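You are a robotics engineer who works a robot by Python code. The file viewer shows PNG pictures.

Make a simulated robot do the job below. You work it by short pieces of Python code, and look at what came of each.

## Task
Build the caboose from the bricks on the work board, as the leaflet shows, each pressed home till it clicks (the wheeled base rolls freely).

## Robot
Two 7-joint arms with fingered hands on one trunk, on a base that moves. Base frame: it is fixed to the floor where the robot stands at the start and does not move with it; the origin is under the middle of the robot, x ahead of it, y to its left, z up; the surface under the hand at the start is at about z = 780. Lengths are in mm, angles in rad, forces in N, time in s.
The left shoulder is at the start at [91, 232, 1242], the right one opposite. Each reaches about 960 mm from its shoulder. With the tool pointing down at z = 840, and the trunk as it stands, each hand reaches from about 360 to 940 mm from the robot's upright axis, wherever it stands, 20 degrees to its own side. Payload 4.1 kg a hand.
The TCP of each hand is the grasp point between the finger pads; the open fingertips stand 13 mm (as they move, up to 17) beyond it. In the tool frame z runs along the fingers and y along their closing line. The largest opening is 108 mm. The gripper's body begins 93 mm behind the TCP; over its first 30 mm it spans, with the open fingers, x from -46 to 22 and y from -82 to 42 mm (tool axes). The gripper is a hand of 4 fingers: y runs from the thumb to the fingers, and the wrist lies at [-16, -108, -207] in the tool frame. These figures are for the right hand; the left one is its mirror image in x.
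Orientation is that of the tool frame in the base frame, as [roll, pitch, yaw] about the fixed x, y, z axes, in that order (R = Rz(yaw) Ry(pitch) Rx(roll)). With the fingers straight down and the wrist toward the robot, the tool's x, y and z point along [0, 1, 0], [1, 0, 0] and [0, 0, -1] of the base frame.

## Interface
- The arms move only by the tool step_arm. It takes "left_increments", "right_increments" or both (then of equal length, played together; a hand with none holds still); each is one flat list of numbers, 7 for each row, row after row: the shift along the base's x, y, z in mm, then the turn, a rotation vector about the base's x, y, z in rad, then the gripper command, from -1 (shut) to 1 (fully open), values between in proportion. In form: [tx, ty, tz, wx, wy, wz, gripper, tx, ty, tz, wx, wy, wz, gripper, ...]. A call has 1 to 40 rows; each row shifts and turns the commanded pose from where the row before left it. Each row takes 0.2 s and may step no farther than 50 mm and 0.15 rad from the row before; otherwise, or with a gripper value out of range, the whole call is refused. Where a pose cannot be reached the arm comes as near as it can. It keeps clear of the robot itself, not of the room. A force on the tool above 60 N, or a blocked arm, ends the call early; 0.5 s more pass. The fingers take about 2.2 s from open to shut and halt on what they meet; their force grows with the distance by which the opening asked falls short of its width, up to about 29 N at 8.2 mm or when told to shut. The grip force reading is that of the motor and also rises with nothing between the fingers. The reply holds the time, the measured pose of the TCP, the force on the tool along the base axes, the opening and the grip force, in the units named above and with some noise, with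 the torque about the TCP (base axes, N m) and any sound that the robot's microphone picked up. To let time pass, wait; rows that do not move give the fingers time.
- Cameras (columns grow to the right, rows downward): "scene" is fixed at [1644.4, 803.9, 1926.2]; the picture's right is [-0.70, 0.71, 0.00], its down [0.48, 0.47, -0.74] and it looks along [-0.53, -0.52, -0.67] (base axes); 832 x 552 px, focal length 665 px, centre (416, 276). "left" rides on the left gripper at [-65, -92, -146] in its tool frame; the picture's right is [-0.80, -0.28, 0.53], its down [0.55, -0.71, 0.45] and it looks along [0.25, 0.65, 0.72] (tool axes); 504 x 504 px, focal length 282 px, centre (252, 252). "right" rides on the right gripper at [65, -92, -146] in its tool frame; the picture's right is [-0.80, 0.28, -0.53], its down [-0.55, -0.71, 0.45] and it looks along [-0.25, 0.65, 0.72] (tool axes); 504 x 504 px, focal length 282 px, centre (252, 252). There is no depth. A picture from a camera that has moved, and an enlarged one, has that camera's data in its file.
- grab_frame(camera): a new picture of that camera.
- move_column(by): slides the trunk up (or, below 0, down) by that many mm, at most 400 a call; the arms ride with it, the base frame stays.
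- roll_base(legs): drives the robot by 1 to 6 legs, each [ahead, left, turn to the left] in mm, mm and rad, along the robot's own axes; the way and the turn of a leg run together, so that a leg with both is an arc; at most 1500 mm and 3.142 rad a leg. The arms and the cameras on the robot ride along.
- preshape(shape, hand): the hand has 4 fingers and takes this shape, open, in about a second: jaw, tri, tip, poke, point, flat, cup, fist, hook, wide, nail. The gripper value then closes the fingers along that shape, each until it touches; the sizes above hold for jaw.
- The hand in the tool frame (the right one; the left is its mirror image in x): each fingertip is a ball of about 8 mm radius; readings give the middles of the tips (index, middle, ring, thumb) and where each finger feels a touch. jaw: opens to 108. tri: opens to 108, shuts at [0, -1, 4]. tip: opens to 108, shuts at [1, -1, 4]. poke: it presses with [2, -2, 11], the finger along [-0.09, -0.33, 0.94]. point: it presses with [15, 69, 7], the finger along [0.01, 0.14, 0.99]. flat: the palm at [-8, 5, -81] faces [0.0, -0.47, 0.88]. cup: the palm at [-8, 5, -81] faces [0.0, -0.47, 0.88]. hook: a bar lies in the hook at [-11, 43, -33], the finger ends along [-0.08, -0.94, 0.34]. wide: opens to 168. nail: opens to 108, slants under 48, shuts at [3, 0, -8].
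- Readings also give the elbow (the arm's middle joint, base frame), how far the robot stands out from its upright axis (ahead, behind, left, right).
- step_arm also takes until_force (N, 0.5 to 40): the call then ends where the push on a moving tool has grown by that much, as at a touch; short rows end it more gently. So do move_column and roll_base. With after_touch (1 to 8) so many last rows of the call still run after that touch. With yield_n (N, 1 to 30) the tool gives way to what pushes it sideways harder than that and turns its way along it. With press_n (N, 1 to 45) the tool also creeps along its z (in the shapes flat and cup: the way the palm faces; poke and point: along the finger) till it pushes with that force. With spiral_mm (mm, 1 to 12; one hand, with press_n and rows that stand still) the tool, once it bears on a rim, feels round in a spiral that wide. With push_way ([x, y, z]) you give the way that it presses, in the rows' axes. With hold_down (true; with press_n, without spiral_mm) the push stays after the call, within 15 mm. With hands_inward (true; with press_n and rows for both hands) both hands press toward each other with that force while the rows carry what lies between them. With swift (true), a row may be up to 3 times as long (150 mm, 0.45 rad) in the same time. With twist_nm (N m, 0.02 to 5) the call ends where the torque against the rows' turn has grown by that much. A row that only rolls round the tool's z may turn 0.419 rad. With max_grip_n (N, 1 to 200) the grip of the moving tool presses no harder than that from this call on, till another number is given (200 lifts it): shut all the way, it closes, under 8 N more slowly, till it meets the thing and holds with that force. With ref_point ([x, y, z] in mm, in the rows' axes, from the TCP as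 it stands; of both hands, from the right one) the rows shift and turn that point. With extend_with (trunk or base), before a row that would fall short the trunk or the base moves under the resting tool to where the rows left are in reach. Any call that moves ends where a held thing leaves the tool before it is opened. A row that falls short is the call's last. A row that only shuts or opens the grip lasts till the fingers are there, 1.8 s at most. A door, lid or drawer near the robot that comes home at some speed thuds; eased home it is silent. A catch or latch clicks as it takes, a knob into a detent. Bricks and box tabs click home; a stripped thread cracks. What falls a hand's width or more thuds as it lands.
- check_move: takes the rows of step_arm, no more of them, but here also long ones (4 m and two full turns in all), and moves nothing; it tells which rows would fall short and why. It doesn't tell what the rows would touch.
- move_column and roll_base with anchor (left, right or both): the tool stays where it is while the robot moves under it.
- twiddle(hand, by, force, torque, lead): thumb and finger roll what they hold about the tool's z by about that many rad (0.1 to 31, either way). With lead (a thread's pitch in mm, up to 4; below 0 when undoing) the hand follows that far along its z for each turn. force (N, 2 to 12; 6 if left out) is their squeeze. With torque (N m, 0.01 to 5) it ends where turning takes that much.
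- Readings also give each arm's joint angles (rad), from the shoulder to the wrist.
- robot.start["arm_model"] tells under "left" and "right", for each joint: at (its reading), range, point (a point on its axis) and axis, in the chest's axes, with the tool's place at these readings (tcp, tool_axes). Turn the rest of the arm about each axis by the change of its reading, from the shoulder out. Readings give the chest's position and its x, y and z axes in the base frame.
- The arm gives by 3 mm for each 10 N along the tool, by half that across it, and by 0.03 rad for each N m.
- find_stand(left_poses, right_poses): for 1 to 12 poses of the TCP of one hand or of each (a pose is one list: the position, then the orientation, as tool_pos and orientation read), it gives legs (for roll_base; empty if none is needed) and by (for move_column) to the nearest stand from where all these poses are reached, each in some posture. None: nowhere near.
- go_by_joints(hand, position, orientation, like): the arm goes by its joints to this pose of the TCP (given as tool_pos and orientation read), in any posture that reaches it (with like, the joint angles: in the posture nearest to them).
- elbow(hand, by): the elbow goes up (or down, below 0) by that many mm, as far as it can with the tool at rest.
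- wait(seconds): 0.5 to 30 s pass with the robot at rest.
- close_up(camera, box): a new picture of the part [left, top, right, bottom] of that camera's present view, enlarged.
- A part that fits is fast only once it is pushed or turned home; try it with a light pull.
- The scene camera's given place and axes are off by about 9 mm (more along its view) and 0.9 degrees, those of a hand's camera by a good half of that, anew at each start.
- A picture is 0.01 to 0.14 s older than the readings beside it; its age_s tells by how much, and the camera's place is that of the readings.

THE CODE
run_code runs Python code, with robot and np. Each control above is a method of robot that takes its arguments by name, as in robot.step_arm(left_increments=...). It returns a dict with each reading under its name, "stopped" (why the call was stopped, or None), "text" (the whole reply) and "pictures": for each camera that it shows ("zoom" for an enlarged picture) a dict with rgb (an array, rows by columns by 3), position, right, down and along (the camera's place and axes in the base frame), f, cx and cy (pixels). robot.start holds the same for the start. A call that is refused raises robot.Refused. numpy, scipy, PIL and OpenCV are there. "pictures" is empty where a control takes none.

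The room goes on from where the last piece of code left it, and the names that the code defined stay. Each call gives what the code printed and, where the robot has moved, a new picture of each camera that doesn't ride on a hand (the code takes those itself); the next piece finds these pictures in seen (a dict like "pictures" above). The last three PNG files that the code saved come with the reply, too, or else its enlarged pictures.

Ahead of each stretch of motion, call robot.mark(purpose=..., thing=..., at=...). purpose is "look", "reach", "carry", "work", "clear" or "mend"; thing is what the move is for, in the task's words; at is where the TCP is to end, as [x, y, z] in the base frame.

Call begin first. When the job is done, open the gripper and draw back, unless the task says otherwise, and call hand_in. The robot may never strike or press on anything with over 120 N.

Request:
begin()

```text
The code runs in /workdir/runs/start0.
time: 0.0
left_tool_pos: [676.3, -75.6, 1068.3]
left_orientation: [-3.141, -0.001, 1.569]
left_wrist_force: [-0.4, -0.3, 0.5]
left_ft_torque: [-0.01, 0.01, -0.02]
left_grip_width: 107.4
left_grip_force: 0.0
left_shape: jaw
left_fingertips: [[-8.8, 60.7, 3.7], [10.1, 62.3, 3.3], [28.0, 61.9, -0.4], [6.4, -60.5, 2.5]]
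left_joint angles: [1.744, 0.506, -1.4, 1.365, -1.953, 1.314, -1.845]
left_elbow: [466.7, 256.8, 1324.3]
right_tool_pos: [405.5, -443.6, 1093.9]
right_orientation: [-3.138, -0.001, 1.569]
right_wrist_force: [-0.6, 0.2, -0.4]
right_ft_torque: [0.01, -0.01, 0.02]
right_grip_width: 107.4
right_grip_force: 0.1
right_shape: jaw
right_fingertips: [[8.7, 60.6, 4.3], [-10.4, 63.1, 3.8], [-27.0, 62.2, 0.5], [-7.6, -61.9, 1.4]]
right_joint angles: [0.276, 2.566, -0.929, 2.492, 0.363, -0.07, 1.805]
right_elbow: [33.6, -468.1, 1522.0]
trunk travel left (down, up): [-724.0, 216.0]
robot x, y, heading: [1.1, -0.2, 0.001]
stands out: [758.0, 289.0, 324.0, 556.0]
chest position: [4.3, -2.0, 1216.7]
chest axes: [[1.0, 0.0, -0.0033], [0.0, 1.0, 0.0017], [0.0033, -0.0017, 1.0]]
at 0 s; pictures: scene
```

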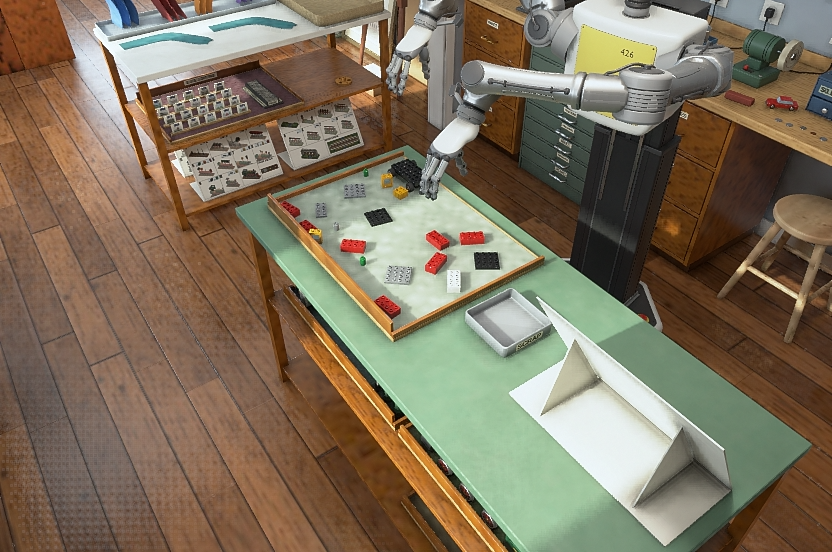

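```python
from PIL import Image
import json
print(robot.start.keys())
print(robot.start["arm_model"])
def save(p,name):
    Image.fromarray(np.asarray(p['rgb']).astype(np.uint8)).save(name)
L=robot.grab_frame(camera="left"); R=robot.grab_frame(camera="right")
print(L['text'])
for r,n in((L,'left'),(R,'right')):
    p=r['pictures'][n]; print({k:v for k,v in p.items() if k!='rgb'}); save(p,n+'.png')
z=robot.close_up(camera="scene",box=[250,130,560,350]); p=z['pictures']['zoom']; save(p,'z.png'); print(p['rgb'].shape,{k:v for k,v in p.items() if k!='rgb'})
```

```text
dict_keys(['stopped', 'text', 'time', 'left_tool_pos', 'left_orientation', 'left_wrist_force', 'left_ft_torque', 'left_grip_width', 'left_grip_force', 'left_shape', 'left_fingertips', 'left_joint angles', 'left_elbow', 'right_tool_pos', 'right_orientation', 'right_wrist_force', 'right_ft_torque', 'right_grip_width', 'right_grip_force', 'right_shape', 'right_fingertips', 'right_joint angles', 'right_elbow', 'trunk travel left (down, up)', 'robot x, y, heading', 'stands out', 'chest position', 'chest axes', 'pictures', 'arm_model'])
{'left': {'at': [1.74358, 0.50597, -1.39888, 1.36485, -1.95355, 1.31353, -1.84551], 'range': [[-1.15192, 2.96706], [-0.40143, 2.56563], [-2.56563, 2.56563], [0.03491, 2.51327], [-2.86234, 2.86234], [-2.00713, 2.00713], [-3.00197, 3.00197]], 'point': [[66.0, 167.8, 0.2], [87.3, 233.9, 24.5], [198.0, 250.6, 50.3], [461.6, 258.8, 107.6], [528.6, 171.3, 110.7], [560.1, -55.5, 63.5], [593.5, -55.6, 19.8]], 'axis': [[0.001, -0.9558, -0.2939], [-0.1751, -0.2895, 0.941], [-0.9636, -0.146, -0.2242], [0.2071, 0.1234, -0.9705], [-0.3629, 0.9309, 0.041], [0.7654, 0.2727, 0.5829], [-0.6063, 0.002, 0.7953]], 'slides': [False, False, False, False, False, False, False], 'tcp': [669.5, -72.2, -142.8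], 'tool_axes': [[0.0, 1.0, -0.0026], [1.0, 0.0, 0.0056], [0.0056, -0.0026, -1.0]]}, 'right': {'at': [0.27646, 2.56494, -0.92852, 2.49303, 0.36216, -0.06964, 1.80554], 'range': [[-1.15192, 2.96706], [-0.40143, 2.56563], [-2.56563, 2.56563], [0.03491, 2.51327], [-2.86234, 2.86234], [-2.00713, 2.00713], [-3.00197, 3.00197]], 'point': [[66.0, -163.6, 0.8], [71.9, -236.9, 1.7], [51.5, -300.2, 95.4], [27.5, -467.3, 305.9], [105.3, -486.3, 230.2], [288.5, -456.0, 88.1], [321.8, -456.1, 44.4]], 'axis': [[-0.001, -0.9548, 0.2972], [-0.9612, -0.0811, -0.2638], [-0.1773, -0.5511, 0.8154], [0.643, 0.5624, 0.5199], [0.5913, 0.0668, -0.8036], [0.7737, 0.2339, 0.5888], [0.6057, -0.0009, -0.7957]], 'slides': [False, False, False, False, False, False, False], 'tcp': [397.7, -440.1, -118.3], 'tool_axes': [[-0.0006, 1.0, -0.0016], [1.0, 0.0006, 0.0049], [0.0049, -0.0016, -1.0]]}}
taken
{'position': array([ 584.5, -140.4, 1214.4]), 'right': array([-0.2838, -0.7971, -0.533 ]), 'down': array([-0.7062,  0.5498, -0.4462]), 'along': array([ 0.6487,  0.2498, -0.7189]), 'f': 282.5, 'cx': 252.0, 'cy': 252.0, 'age_s': 0.083}
{'position': array([ 314. , -378.1, 1239.6]), 'right': array([ 0.2838, -0.7985,  0.5308]), 'down': array([-0.7056, -0.5488, -0.4483]), 'along': array([ 0.6492, -0.2472, -0.7192]), 'f': 282.5, 'cx': 252.0, 'cy': 252.0, 'age_s': 0.1}
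(552, 832, 3) {'position': array([1644.4,  803.9, 1926.2]), 'right': array([-0.7027,  0.7115,  0.    ]), 'down': array([ 0.4771,  0.4712, -0.7418]), 'along': array([-0.5278, -0.5213, -0.6706]), 'f': 1669.1, 'cx': 443.6, 'cy': 366.3, 'age_s': 0.108}
at 0 s; pictures: left.png, right.png, z.png
```

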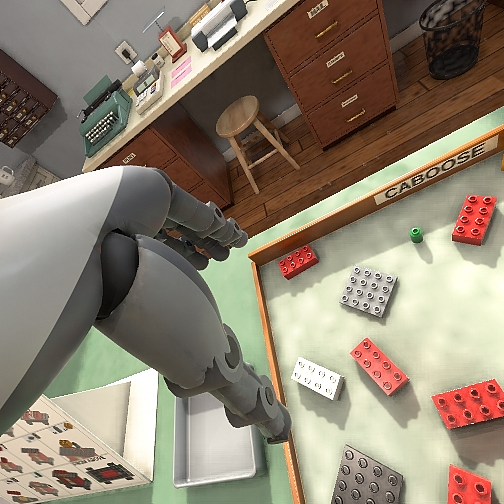

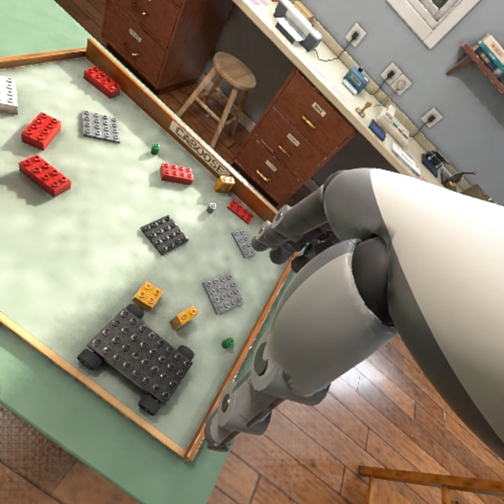

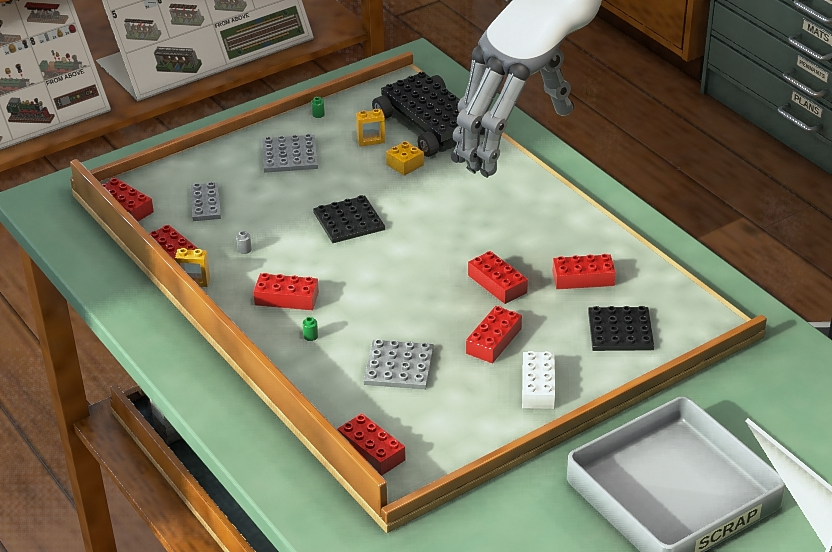

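```python
def cu(cam,box,name):
    z=robot.close_up(camera=cam,box=box); p=z['pictures']['zoom']; save(p,name); return p
p=cu("left",[0,370,134,504],'a.png')
p=cu("right",[70,260,250,440],'b.png')
p=cu("scene",[480,270,760,550],'c.png')
print(p['rgb'].shape)
```

```text
(552, 832, 3)
at 0 s; pictures: a.png, b.png, c.png
```

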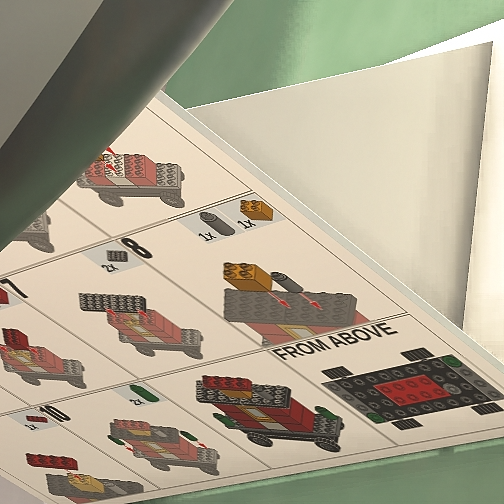

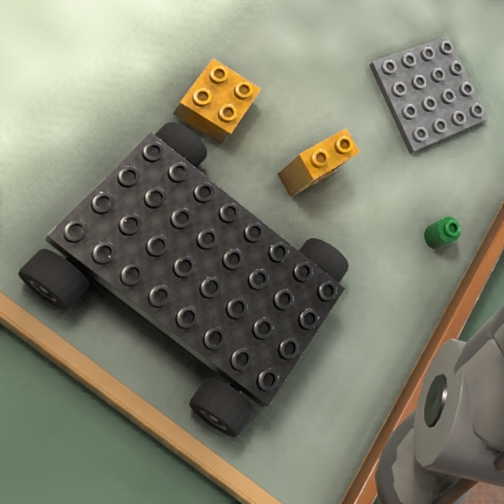

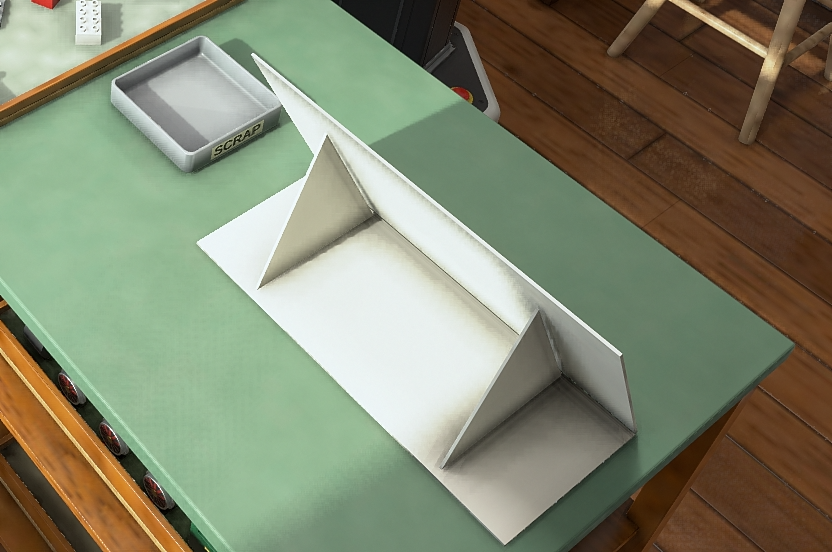

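```python
from scipy.spatial.transform import Rotation as Rot
np.set_printoptions(precision=1,suppress=True,linewidth=160)
def ray(p,u,v):
    d=np.array(p['along'])+np.array(p['right'])*(u-p['cx'])/p['f']+np.array(p['down'])*(v-p['cy'])/p['f']
    return np.array(p['position'],float),d/np.linalg.norm(d)
def hit(p,u,v,z):
    o,d=ray(p,u,v); return o+d*(z-o[2])/d[2]
def proj(p,X):
    d=np.asarray(X,float)-np.array(p['position']); z=d@np.array(p['along'])
    return np.stack([p['cx']+p['f']*(d@np.array(p['right']))/z,p['cy']+p['f']*(d@np.array(p['down']))/z],-1)
def tri(*obs):
    A=np.zeros((3,3));b=np.zeros(3)
    for p,u,v in obs:
        o,d=ray(p,u,v);M=np.eye(3)-np.outer(d,d);A+=M;b+=M@o
    X=np.linalg.solve(A,b)
    return X,[round(float(np.linalg.norm(np.cross(X-ray(p,u,v)[0],ray(p,u,v)[1]))),1) for p,u,v in obs]
S0=robot.start['pictures']['scene'];L0=L['pictures']['left'];R0=R['pictures']['right']
for n,uv in dict(board_farleft=(392,340),board_nearleft=(544,262),board_nearright=(406,150),board_farright=(268,204),stand1=(509,393),stand2=(666,546),stand3=(731,489),tabl_nl=(810,443),table_fr=(236,209),table_nr=(407,146),scrap=(510,330)).items():
    print(n,hit(S0,*uv,780))
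print(tri((S0,362,259),(L0,416,232),(R0,155,147)))
print(tri((S0,398,274),(L0,369,291),(R0,101,126)))
print(tri((S0,366,171),(R0,229,342)))
print(tri((S0,401,190),(R0,148,293)))
for z in (900,950,1000): print(hit(S0,537,297,z),hit(S0,724,450,z))
print(hit(L0,153,481,780),hit(L0,155,372,780))
```

```text
board_farleft [939.1  29.  780. ]
board_nearleft [466.6 113.9 780. ]
board_nearright [ 330.6 -539.4  780. ]
board_farright [ 822.9 -614.7  780. ]
stand1 [868.7 318.9 780. ]
stand2 [938.7 730.  780. ]
stand3 [751.1 761.6 780. ]
tabl_nl [541.8 828.5 780. ]
table_fr [ 902.5 -660.5  780. ]
table_nr [ 310.9 -554.7  780. ]
scrap [721.6 204.  780. ]
(array([ 805.3, -237.5,  793.3]), [11.3, 9.6, 2.2])
(array([ 771.7, -135.7,  780.6]), [9.6, 6.7, 4.9])
(array([ 509.2, -547.8,  785.1]), [10.0, 10.0])
(array([ 512.1, -387.2,  789.7]), [7.5, 7.5])
[697.2 246.5 900. ] [779.9 722.5 900. ]
[743.4 273.6 950. ] [822.1 726.4 950. ]
[ 789.5  300.8 1000. ] [ 864.2  730.4 1000. ]
[669.9 333.4 780. ] [851.7 312.9 780. ]
at 0 s; pictures: none, as the robot has not moved
```

```python
import time,pickle,cv2
def pose(r,h):
    return np.array(r[h+'_tool_pos'],float),Rot.from_euler('xyz',r[h+'_orientation']).as_matrix()
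def hires(cam,box=(0,0,504,504),k=4):
    s=504//k
    l,t,r_,b=box
    nx=int(np.ceil((r_-l)/s));ny=int(np.ceil((b-t)/s))
    l=min(l,504-nx*s);t=min(t,504-ny*s)
    img=np.zeros((ny*504,nx*504,3),np.uint8);ps=[]
    for j in range(ny):
        for i in range(nx):
            z=robot.close_up(camera=cam,box=[int(l+i*s),int(t+j*s),int(l+(i+1)*s),int(t+(j+1)*s)])
            p=z['pictures']['zoom'];img[j*504:(j+1)*504,i*504:(i+1)*504]=p['rgb']
            ps.append((p,i,j))
    q={kk:np.mean([np.array(p[kk],float) for p,i,j in ps],0) for kk in('position','right','down','along','f')}
    q['cx']=np.mean([p['cx']+i*504 for p,i,j in ps]);q['cy']=np.mean([p['cy']+j*504 for p,i,j in ps]);q['rgb']=img;q['cam']=cam
    q['spread']=np.std([p['position'] for p,i,j in ps],0)
    return q
t=time.time()
HL0=hires('left');print(time.time()-t)
HR0=hires('right')
print({k:v for k,v in HL0.items() if k!='rgb'})
save(HL0,'HL0.png');save(HR0,'HR0.png')
z=robot.close_up(camera='left',box=[0,0,126,126]);print(z.keys(),z['text'])
```

```text
11.355880498886108
{'position': array([ 584.5, -140.4, 1214.4]), 'right': array([-0.3, -0.8, -0.5]), 'down': array([-0.7,  0.5, -0.4]), 'along': array([ 0.6,  0.2, -0.7]), 'f': np.float64(1130.0), 'cx': np.float64(1008.0), 'cy': np.float64(1008.0), 'cam': 'left', 'spread': array([0., 0., 0.])}
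dict_keys(['stopped', 'text', '4.00 times; it has an f, cx and cy of its own', 'pictures']) 4.00 times; it has an f, cx and cy of its own
at 0 s; pictures: none, as the robot has not moved
```

View /workdir/runs/start0/HL0.png

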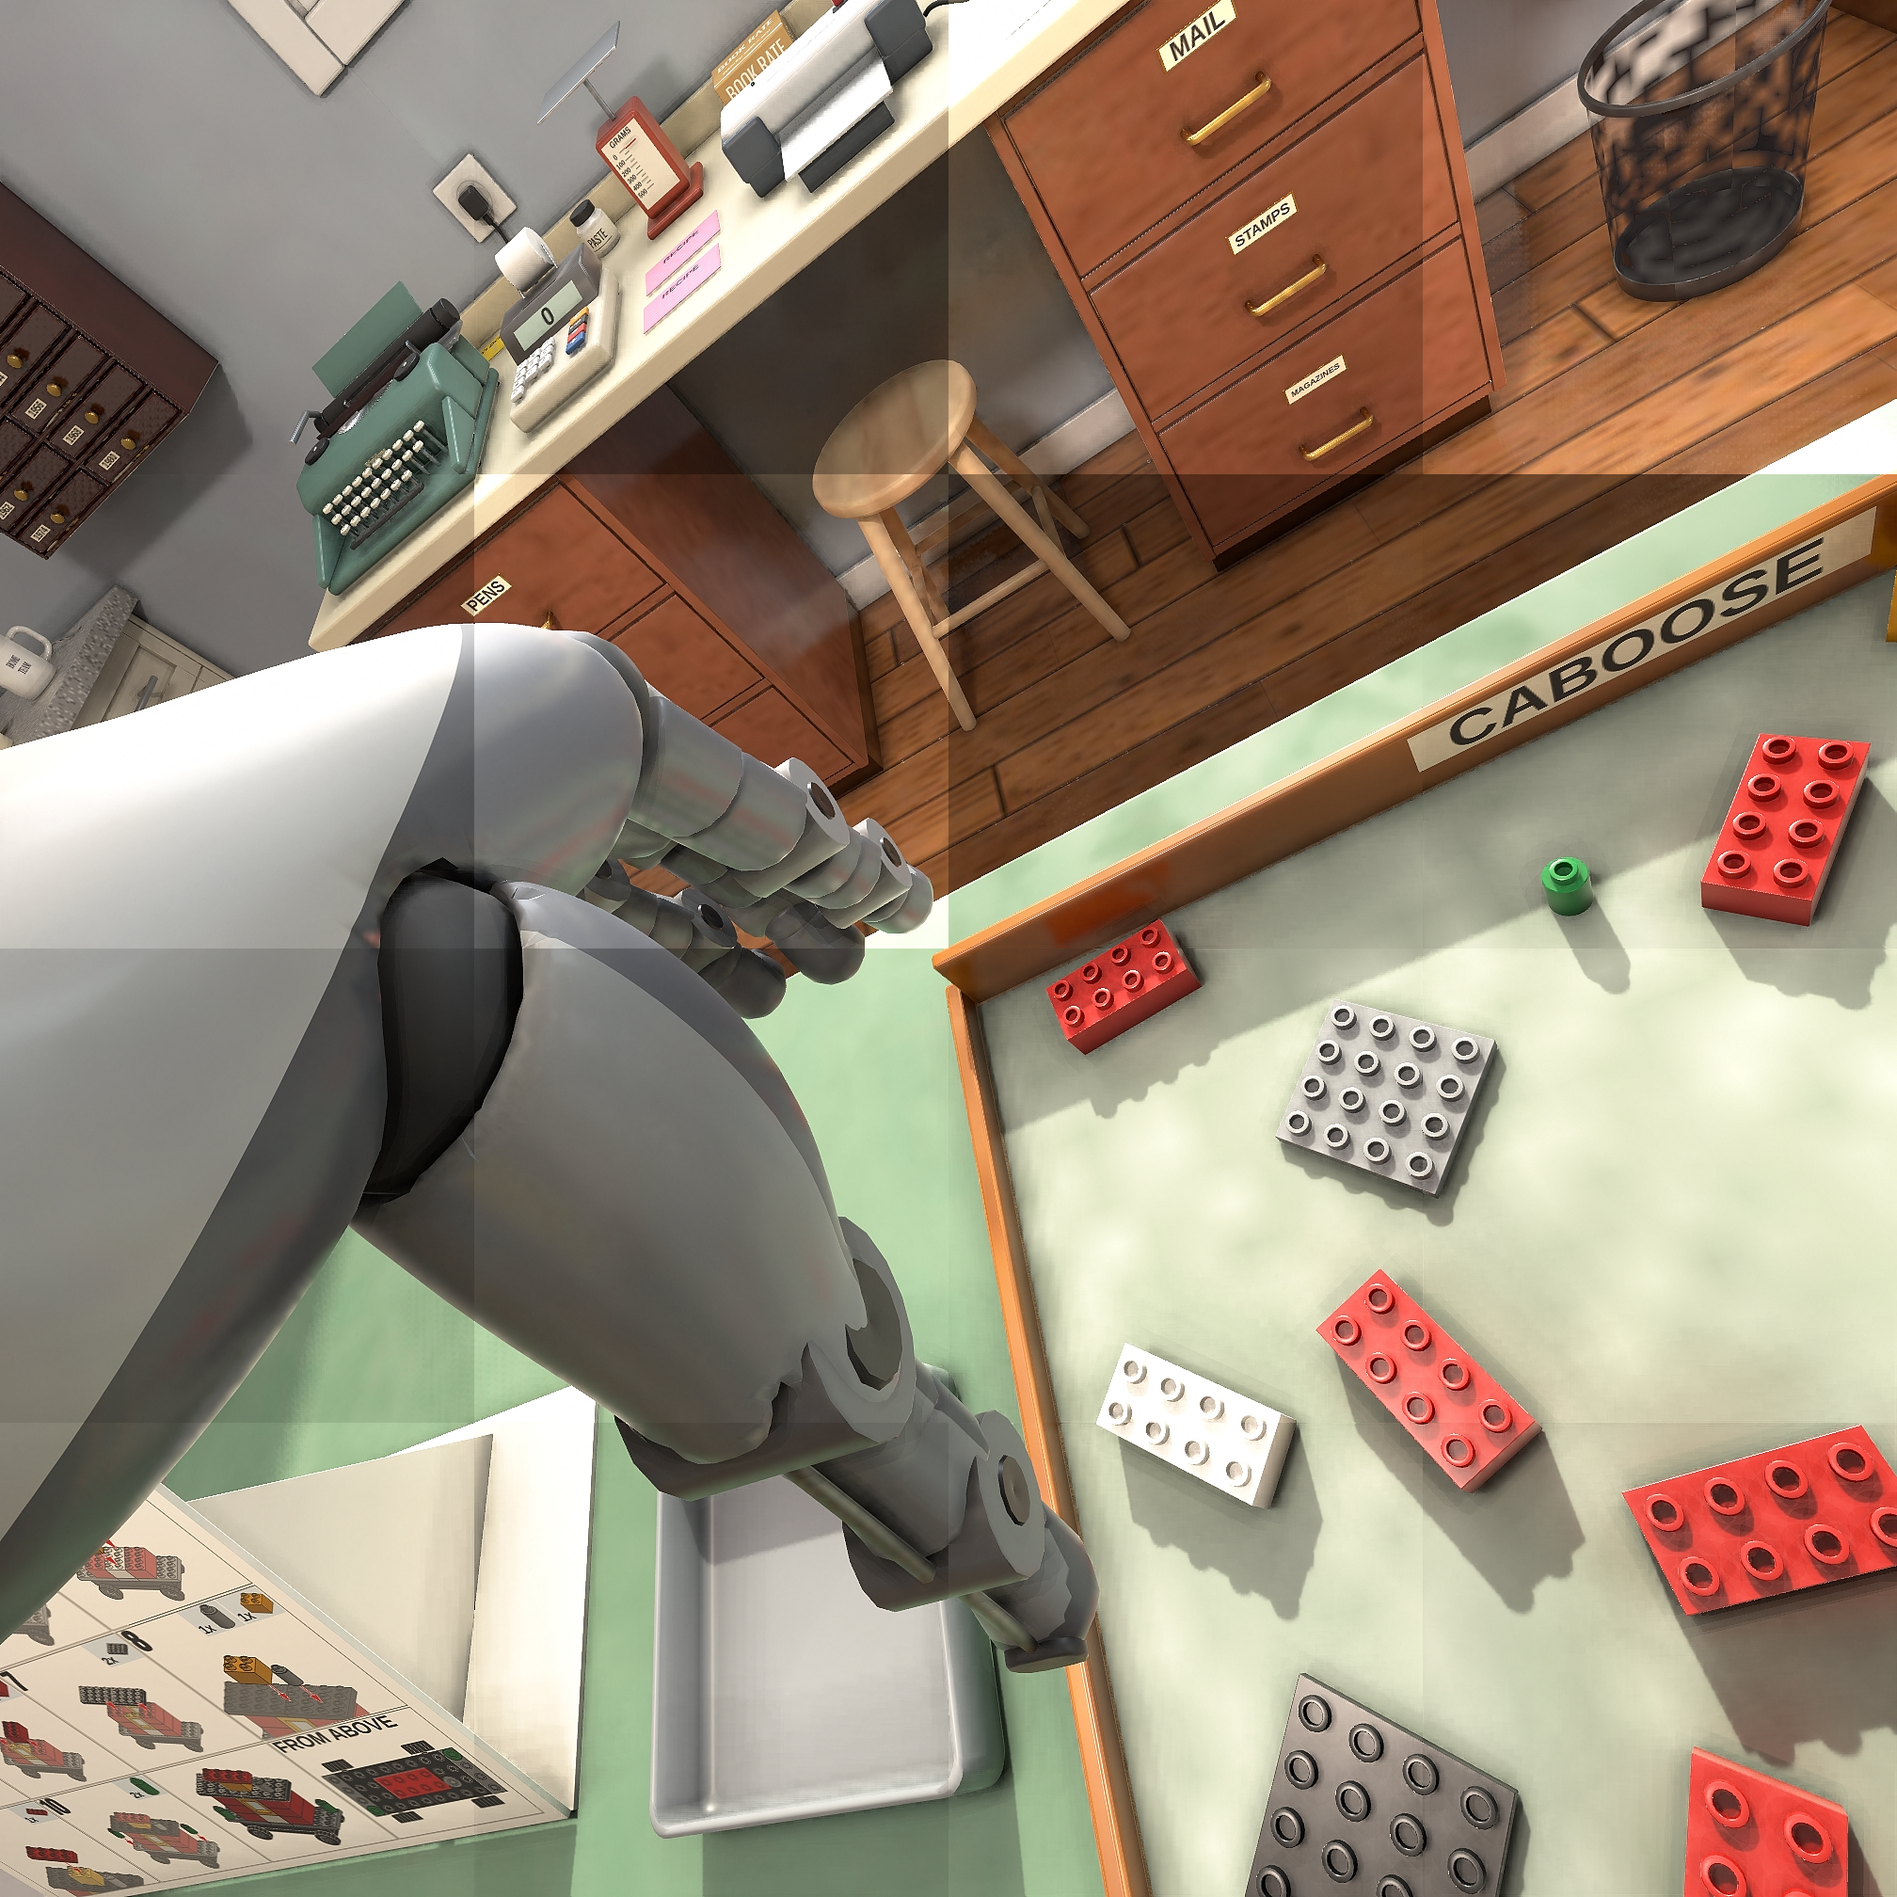

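View /workdir/runs/start0/HR0.png

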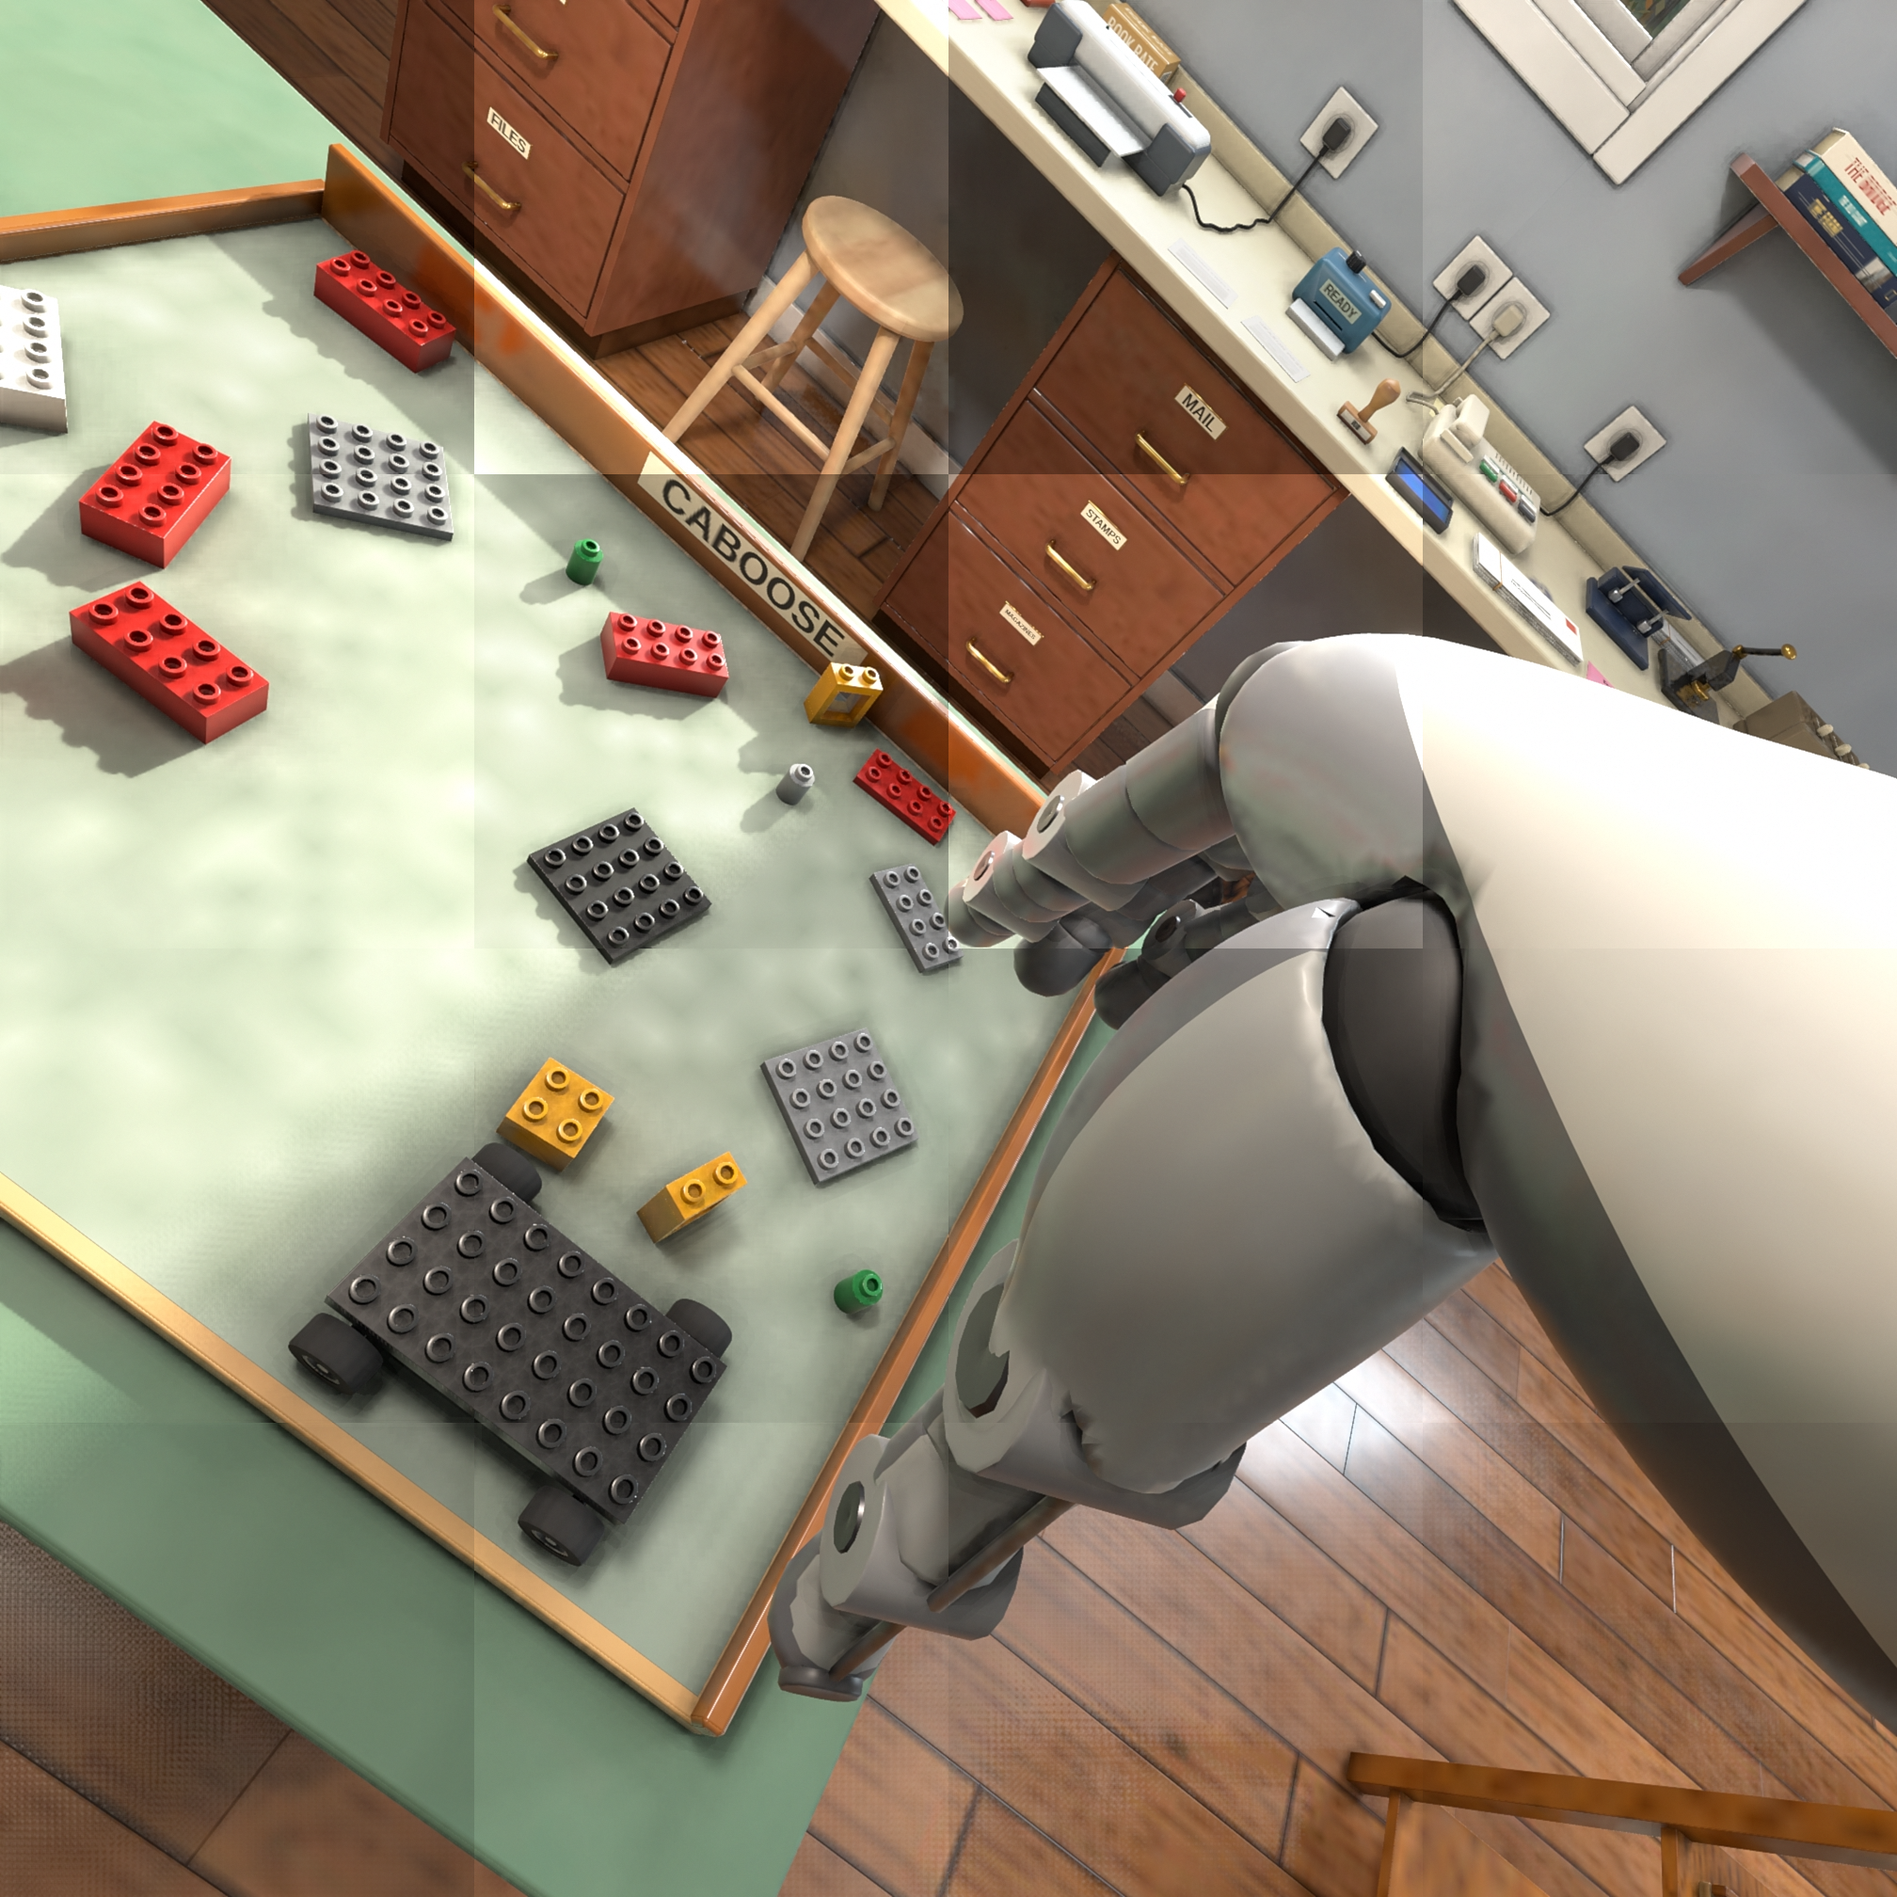

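```python
s=2016/1932
o,d1=ray(HL0,583*s,1850*s);o,d2=ray(HL0,162*s,1512*s);n=np.cross(d1,d2)
so,sd=ray(S0,537.5,297);tt=((o-so)@n)/(sd@n);TR=so+tt*sd;print('top right',TR)
BR=hit(HL0,583*s,1850*s,780);print(BR)
ex=np.array([81,428,0.]);
leaf=np.array([BR,TR,TR+ex,BR+ex]);print(leaf)
pL,RL=pose(robot.start,'left');pR,RR=pose(robot.start,'right')
camT={}
for h,H,(p,Rm) in(('left',HL0,(pL,RL)),('right',HR0,(pR,RR))):
    camT[h]=(Rm.T@(H['position']-p),Rm.T@np.stack([H['right'],H['down'],H['along']],1))
    print(camT[h][0],np.round(camT[h][1],3).tolist())
def camat(h,p,Rm,f=282.5,c=252):
    t,C=camT[h];A=Rm@C
    return dict(position=p+Rm@t,right=A[:,0],down=A[:,1],along=A[:,2],f=f,cx=c,cy=c)
maskL=np.zeros((504,504),np.uint8)
cv2.fillPoly(maskL,[np.array([(0,195),(125,162),(160,166),(250,228),(250,250),(208,272),(245,330),(295,420),(292,446),(225,430),(160,395),(95,335),(0,440)])],1)
dist=cv2.distanceTransform(1-maskL,cv2.DIST_L2,3)
G=np.array([leaf[0]+a*(leaf[1]-leaf[0])+b*ex for a in np.linspace(0,1,5) for b in np.linspace(0,1,7)])
nl=np.cross(ex,leaf[1]-leaf[0]);nl/=np.linalg.norm(nl);nl*=-np.sign(nl[0]);print(nl)
res=[]
for x in range(400,700,40):
  for y in range(0,560,40):
    for z in (980,1020,1068):
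      for yaw in np.arange(0,1.7,0.15):
        for tilt in (0,0.2,0.4):
          Rm=Rot.from_rotvec([0,0,yaw]).as_matrix()@Rot.from_rotvec([0,-tilt,0]).as_matrix()@RL
          c=camat('left',np.array([x,y,z],float),Rm);uv=proj(c,G)
          if ((G-c['position'])@c['along']).min()<50 or uv.min()<8 or uv.max()>496: continue
          if dist[uv[:,1].astype(int),uv[:,0].astype(int)].min()<10: continue
          v=c['position']-G;dd=np.linalg.norm(v,axis=1);cs=(v@nl)/dd
          res.append(((cs/dd).min()*1695,np.linalg.norm([x-676,y+76,z-1068])+200*np.hypot(yaw,tilt),x,y,z,yaw,tilt))
res=np.array(res)
for th in (1,1.3,1.6,2,2.4):
    q=res[res[:,0]>th];print(th,np.round(q[q[:,1].argmin()],2).tolist() if len(q) else None)
```

```text
top right [ 816.2  317.6 1029.6]
[668.3 335.7 780. ]
[[ 668.3  335.7  780. ]
 [ 816.2  317.6 1029.6]
 [ 897.2  745.6 1029.6]
 [ 749.3  763.7  780. ]]
[ -64.8  -91.8 -146.1] [[-0.798, 0.548, 0.25], [-0.282, -0.707, 0.649], [0.532, 0.447, 0.719]]
[  65.5  -92.1 -145.3] [[-0.797, -0.551, -0.247], [0.283, -0.703, 0.652], [-0.533, 0.45, 0.717]]
[-0.8  0.2  0.5]
1 [1.01, 611.51, 440.0, 280.0, 1068.0, 0.9, 0.2]
1.3 [1.32, 670.02, 480.0, 400.0, 1068.0, 0.75, 0.2]
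1.6 None
2 None
2.4 None
at 0 s; pictures: none, as the robot has not moved
```

```python
res=[]
for x in range(320,620,40):
  for y in range(160,600,40):
    for z in (1000,1068,1130):
      for yaw in np.arange(0.3,1.5,0.15):
        for tilt in (0,0.2,0.4,0.6):
          Rm=Rot.from_rotvec([0,0,yaw]).as_matrix()@Rot.from_rotvec([0,-tilt,0]).as_matrix()@RL
          c=camat('left',np.array([x,y,z],float),Rm);uv=proj(c,G)
          if ((G-c['position'])@c['along']).min()<50 or uv.min()<8 or uv.max()>496: continue
          if dist[uv[:,1].astype(int),uv[:,0].astype(int)].min()<10: continue
          v=c['position']-G;dd=np.linalg.norm(v,axis=1);cs=(v@nl)/dd
          res.append(((cs/dd).min()*1695,np.linalg.norm([x-676,y+76,z-1068])+200*np.hypot(yaw,tilt),x,y,z,yaw,tilt))
res=np.array(res)
for th in (1,1.3,1.6,1.8,2,2.2,2.4):
    q=res[res[:,0]>th];print(th,np.round(q[q[:,1].argmin()],2).tolist() if len(q) else None)
def rows_to(p0,R0_,p1,R1_,g0,g1=None,n=None,step=40,astep=0.12,ease=True):
    rv=Rot.from_matrix(R1_@R0_.T).as_rotvec();d=np.asarray(p1,float)-p0
    if g1 is None:g1=g0
    if n is None:n=max(1,int(np.ceil(max(np.linalg.norm(d)/step,np.linalg.norm(rv)/astep))))
    return [list(d/n)+list(rv/n)+[g0+(g1-g0)*(i+1)/n] for i in range(n)]
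flat=lambda rows:[float(x) for r in rows for x in r]
Rl=Rot.from_rotvec([0,0,0.75]).as_matrix()@Rot.from_rotvec([0,-0.4,0]).as_matrix()@RL
rows=rows_to(pL,RL,[480,360,1040],Rl,1)
print(robot.check_move(left_increments=flat(rows))['text'])
```

```text
1 [1.04, 601.17, 360.0, 240.0, 1130.0, 0.75, 0.0]
1.3 [1.32, 670.02, 480.0, 400.0, 1068.0, 0.75, 0.2]
1.6 [1.63, 741.01, 360.0, 480.0, 1130.0, 0.45, 0.2]
1.8 [1.86, 784.99, 360.0, 560.0, 1130.0, 0.3, 0.2]
2 None
2.2 None
2.4 None
every row is in reach
left fingertips at the last pose, as now bent (base frame): [[527.0, 394.0, 1062.0], [515.0, 408.0, 1062.0], [501.0, 420.0, 1066.0], [433.0, 328.0, 1016.0]]
at 0 s; pictures: scene
```

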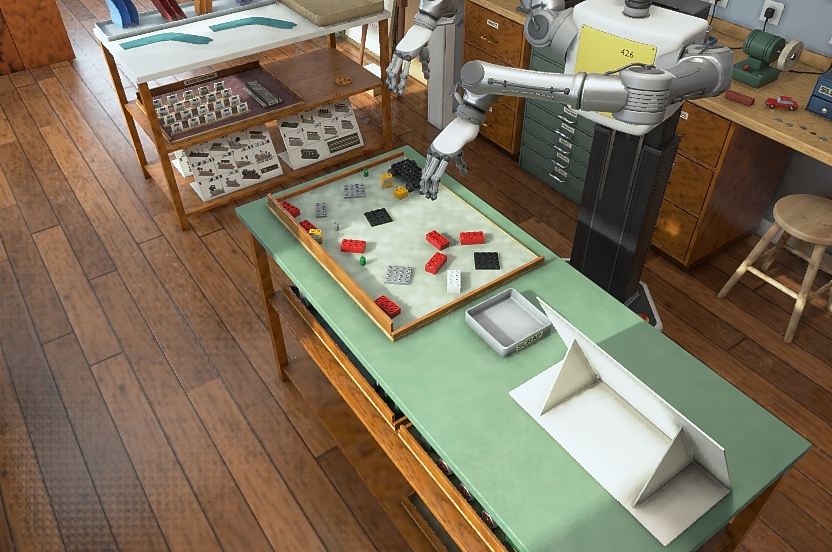

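```python
def hires_scene(box,s=(138,92)):
    l,t,r_,b=box;nx=int(np.ceil((r_-l)/s[0]));ny=int(np.ceil((b-t)/s[1]))
    return [robot.close_up(camera='scene',box=[int(l+i*s[0]),int(t+j*s[1]),int(l+(i+1)*s[0]),int(t+(j+1)*s[1])])['pictures']['zoom'] for j in range(ny) for i in range(nx)],nx,ny
ps,nx,ny=hires_scene([262,140,538,324])
print([(p['f'],p['cx'],p['cy']) for p in ps])
HS0=dict(ps[0]);HS0['rgb']=np.vstack([np.hstack([ps[j*nx+i]['rgb'] for i in range(nx)]) for j in range(ny)])
best=None
for x in range(420,560,20):
  for y in range(380,500,20):
      for yaw in np.arange(0.5,1.1,0.05):
        for tilt in (0.1,0.2,0.3,0.4):
          z=1068
          Rm=Rot.from_rotvec([0,0,yaw]).as_matrix()@Rot.from_rotvec([0,-tilt,0]).as_matrix()@RL
          c=camat('left',np.array([x,y,z],float),Rm);uv=proj(c,G)
          if uv.min()<8 or uv.max()>496: continue
          m=dist[uv[:,1].astype(int),uv[:,0].astype(int)].min()
          if m<12: continue
          v=c['position']-G;dd=np.linalg.norm(v,axis=1);cs=(v@nl)/dd
          sc=(cs/dd).min()*1695
          if best is None or sc>best[0]:best=(sc,x,y,z,yaw,tilt,m,uv[[0,6,28,34]])
print(best)
_,x,y,z,yaw,tilt=best[:6]
Rl=Rot.from_rotvec([0,0,yaw]).as_matrix()@Rot.from_rotvec([0,-tilt,0]).as_matrix()@RL
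rows=rows_to(pL,RL,[x,y,z],Rl,1,step=45)
c=robot.check_move(left_increments=flat(rows));print(c['text'])
if 'every row is in reach' in c['text']:
    robot.mark(purpose='look',thing='leaflet',at=[x,y,z])
    r=robot.step_arm(left_increments=flat(rows));print(r['text']);print(r['pictures'].keys())
    save(robot.grab_frame(camera='left')['pictures']['left'],'a.png')
```

```text
[(3991.4, 926.0, 816.0), (3991.4, 98.0, 816.0), (3991.4, 926.0, 264.0), (3991.4, 98.0, 264.0)]
(np.float64(1.5228053447637218), 420, 440, 1068, np.float64(0.6000000000000001), 0.3, np.float32(14.325), array([[495.5, 263. ],
       [273.4, 258.6],
       [466.1,  33.1],
       [240.3, 143.3]]))
every row is in reach
left fingertips at the last pose, as now bent (base frame): [[473.0, 467.0, 1084.0], [464.0, 484.0, 1085.0], [452.0, 498.0, 1089.0], [368.0, 415.0, 1050.0]]
time: 4.9
left_tool_pos: [422.5, 443.4, 1069.5]
left_orientation: [2.844, 0.0, 2.174]
left_wrist_force: [-0.1, 0.7, 0.2]
left_ft_torque: [-0.05, -0.01, 0.02]
left_grip_width: 107.4
left_grip_force: 0.0
left_shape: jaw
left_fingertips: [[-8.8, 60.7, 3.7], [10.1, 62.3, 3.3], [28.0, 61.9, -0.4], [6.4, -60.5, 2.5]]
left_joint angles: [-0.028, 2.335, -0.11, 2.512, -2.3, 1.044, -1.086]
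left_elbow: [104.9, 517.8, 1476.6]
right_tool_pos: [405.6, -443.3, 1094.0]
right_orientation: [-3.137, -0.001, 1.569]
right_wrist_force: [1.1, -0.2, 0.3]
right_ft_torque: [-0.01, 0.03, -0.01]
right_grip_width: 107.4
right_grip_force: 0.0
right_shape: jaw
right_fingertips: [[8.7, 60.6, 4.3], [-10.4, 63.1, 3.8], [-27.0, 62.2, 0.5], [-7.6, -61.9, 1.4]]
right_joint angles: [0.265, 2.564, -0.92, 2.485, 0.368, -0.065, 1.805]
right_elbow: [37.2, -470.0, 1522.8]
left joints allow a turn about the tool's z of: [0.0, -5.236]
trunk travel left (down, up): [-724.0, 216.0]
robot x, y, heading: [1.1, -0.3, 0.001]
stands out: [489.0, 289.0, 602.0, 555.0]
chest position: [2.5, -1.4, 1217.4]
chest axes: [[1.0, -0.0002, -0.002], [0.0002, 1.0, 0.0004], [0.002, -0.0004, 1.0]]
dict_keys([])
at 5 s; pictures: scene, a.png
```

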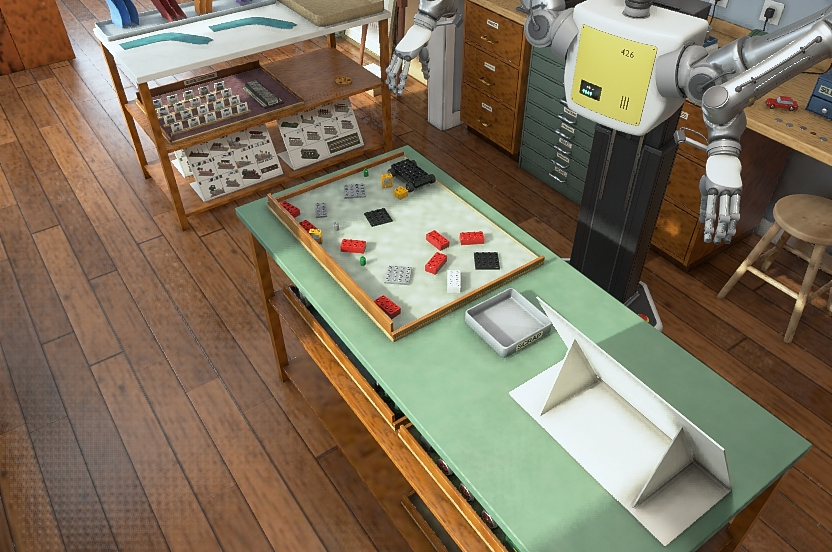

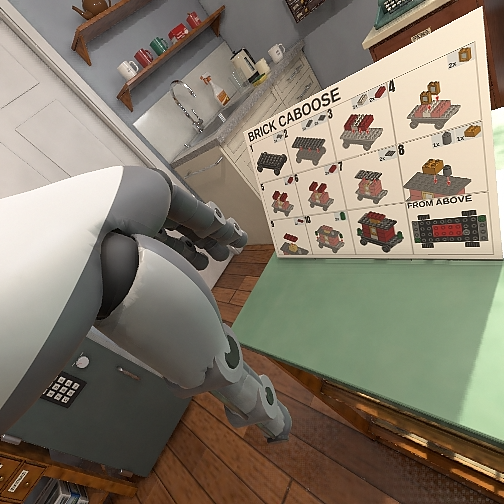

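```python
HLf=hires('left',(240,0,504,270),k=6)
print(HLf['rgb'].shape,HLf['cx'],HLf['cy'],HLf['f'])
def z6(u,v): return [(u-252)*6+HLf['cx'],(v-252)*6+HLf['cy']]
src=np.float32([z6(243,125),z6(485,6),z6(503,260),z6(276,259)])
W,Hh=2400,1600
M=cv2.getPerspectiveTransform(src,np.float32([[0,0],[W,0],[W,Hh],[0,Hh]]))
LEAF=cv2.warpPerspective(HLf['rgb'],M,(W,Hh),flags=cv2.INTER_CUBIC)
Image.fromarray(LEAF).resize((1800,1200),Image.LANCZOS).save('leaf.png')
```

```text
(2016, 2016, 3) 504.0 1512.0 1695.0
at 5 s; pictures: leaf.png
```

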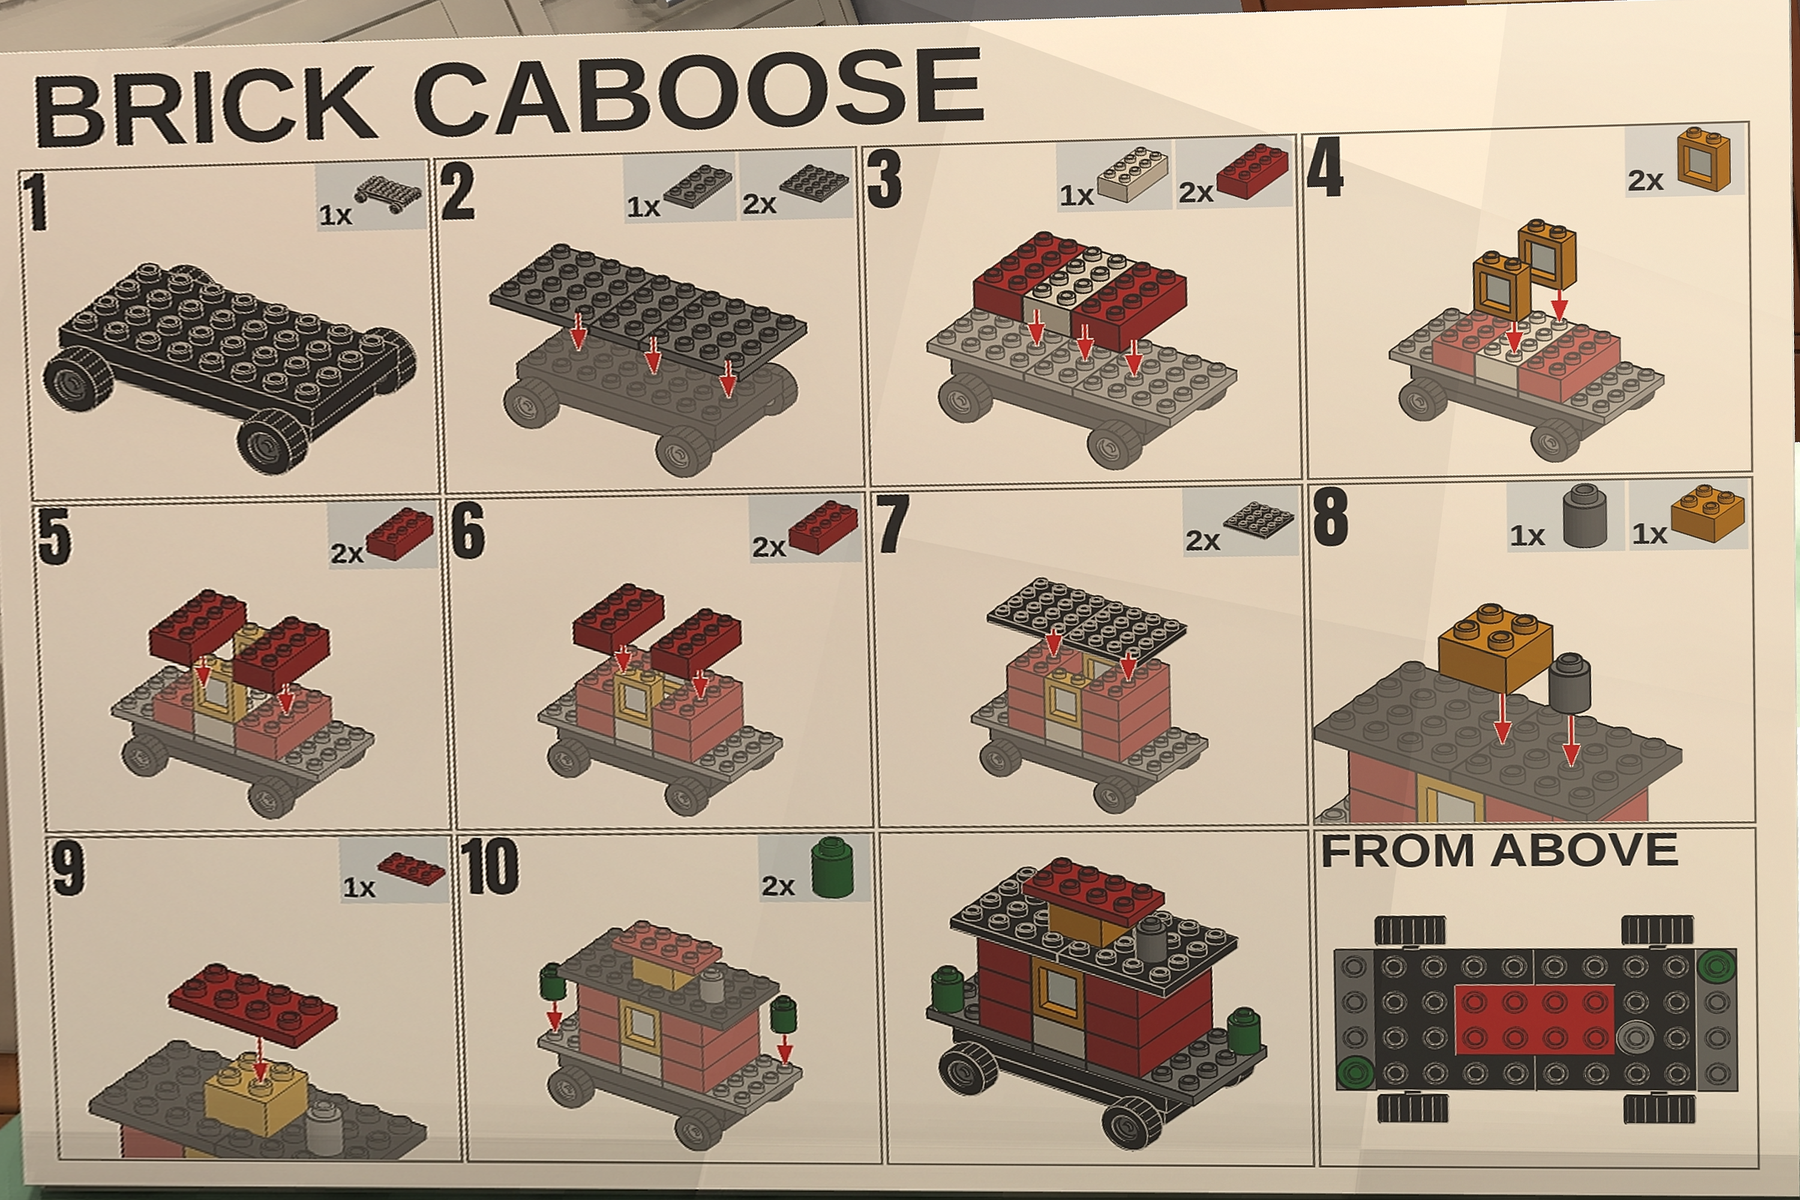

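```python
def crop(a,l,t,r,b,k=1.0):
    im=Image.fromarray(a[int(t):int(b),int(l):int(r)]);return im.resize((int(im.width*k),int(im.height*k)),Image.LANCZOS)
k=4/3
def grid(ims,nc):
    w=max(i.width for i in ims);h=max(i.height for i in ims);nr=-(-len(ims)//nc)
    o=Image.new('RGB',(w*nc,h*nr))
    for j,i in enumerate(ims):o.paste(i,((j%nc)*w,(j//nc)*h))
    return o
grid([crop(LEAF,*[k*v for v in b],1.3) for b in ((435,145,870,495),(870,135,1305,485),(1310,480,1750,830),(1315,830,1760,1170))],2).save('a.png')
pickle.dump(dict(LEAF=LEAF,HL0=HL0,HR0=HR0,HS0=HS0),open('init.pkl','wb'))
```

```text
at 5 s; pictures: a.png
```

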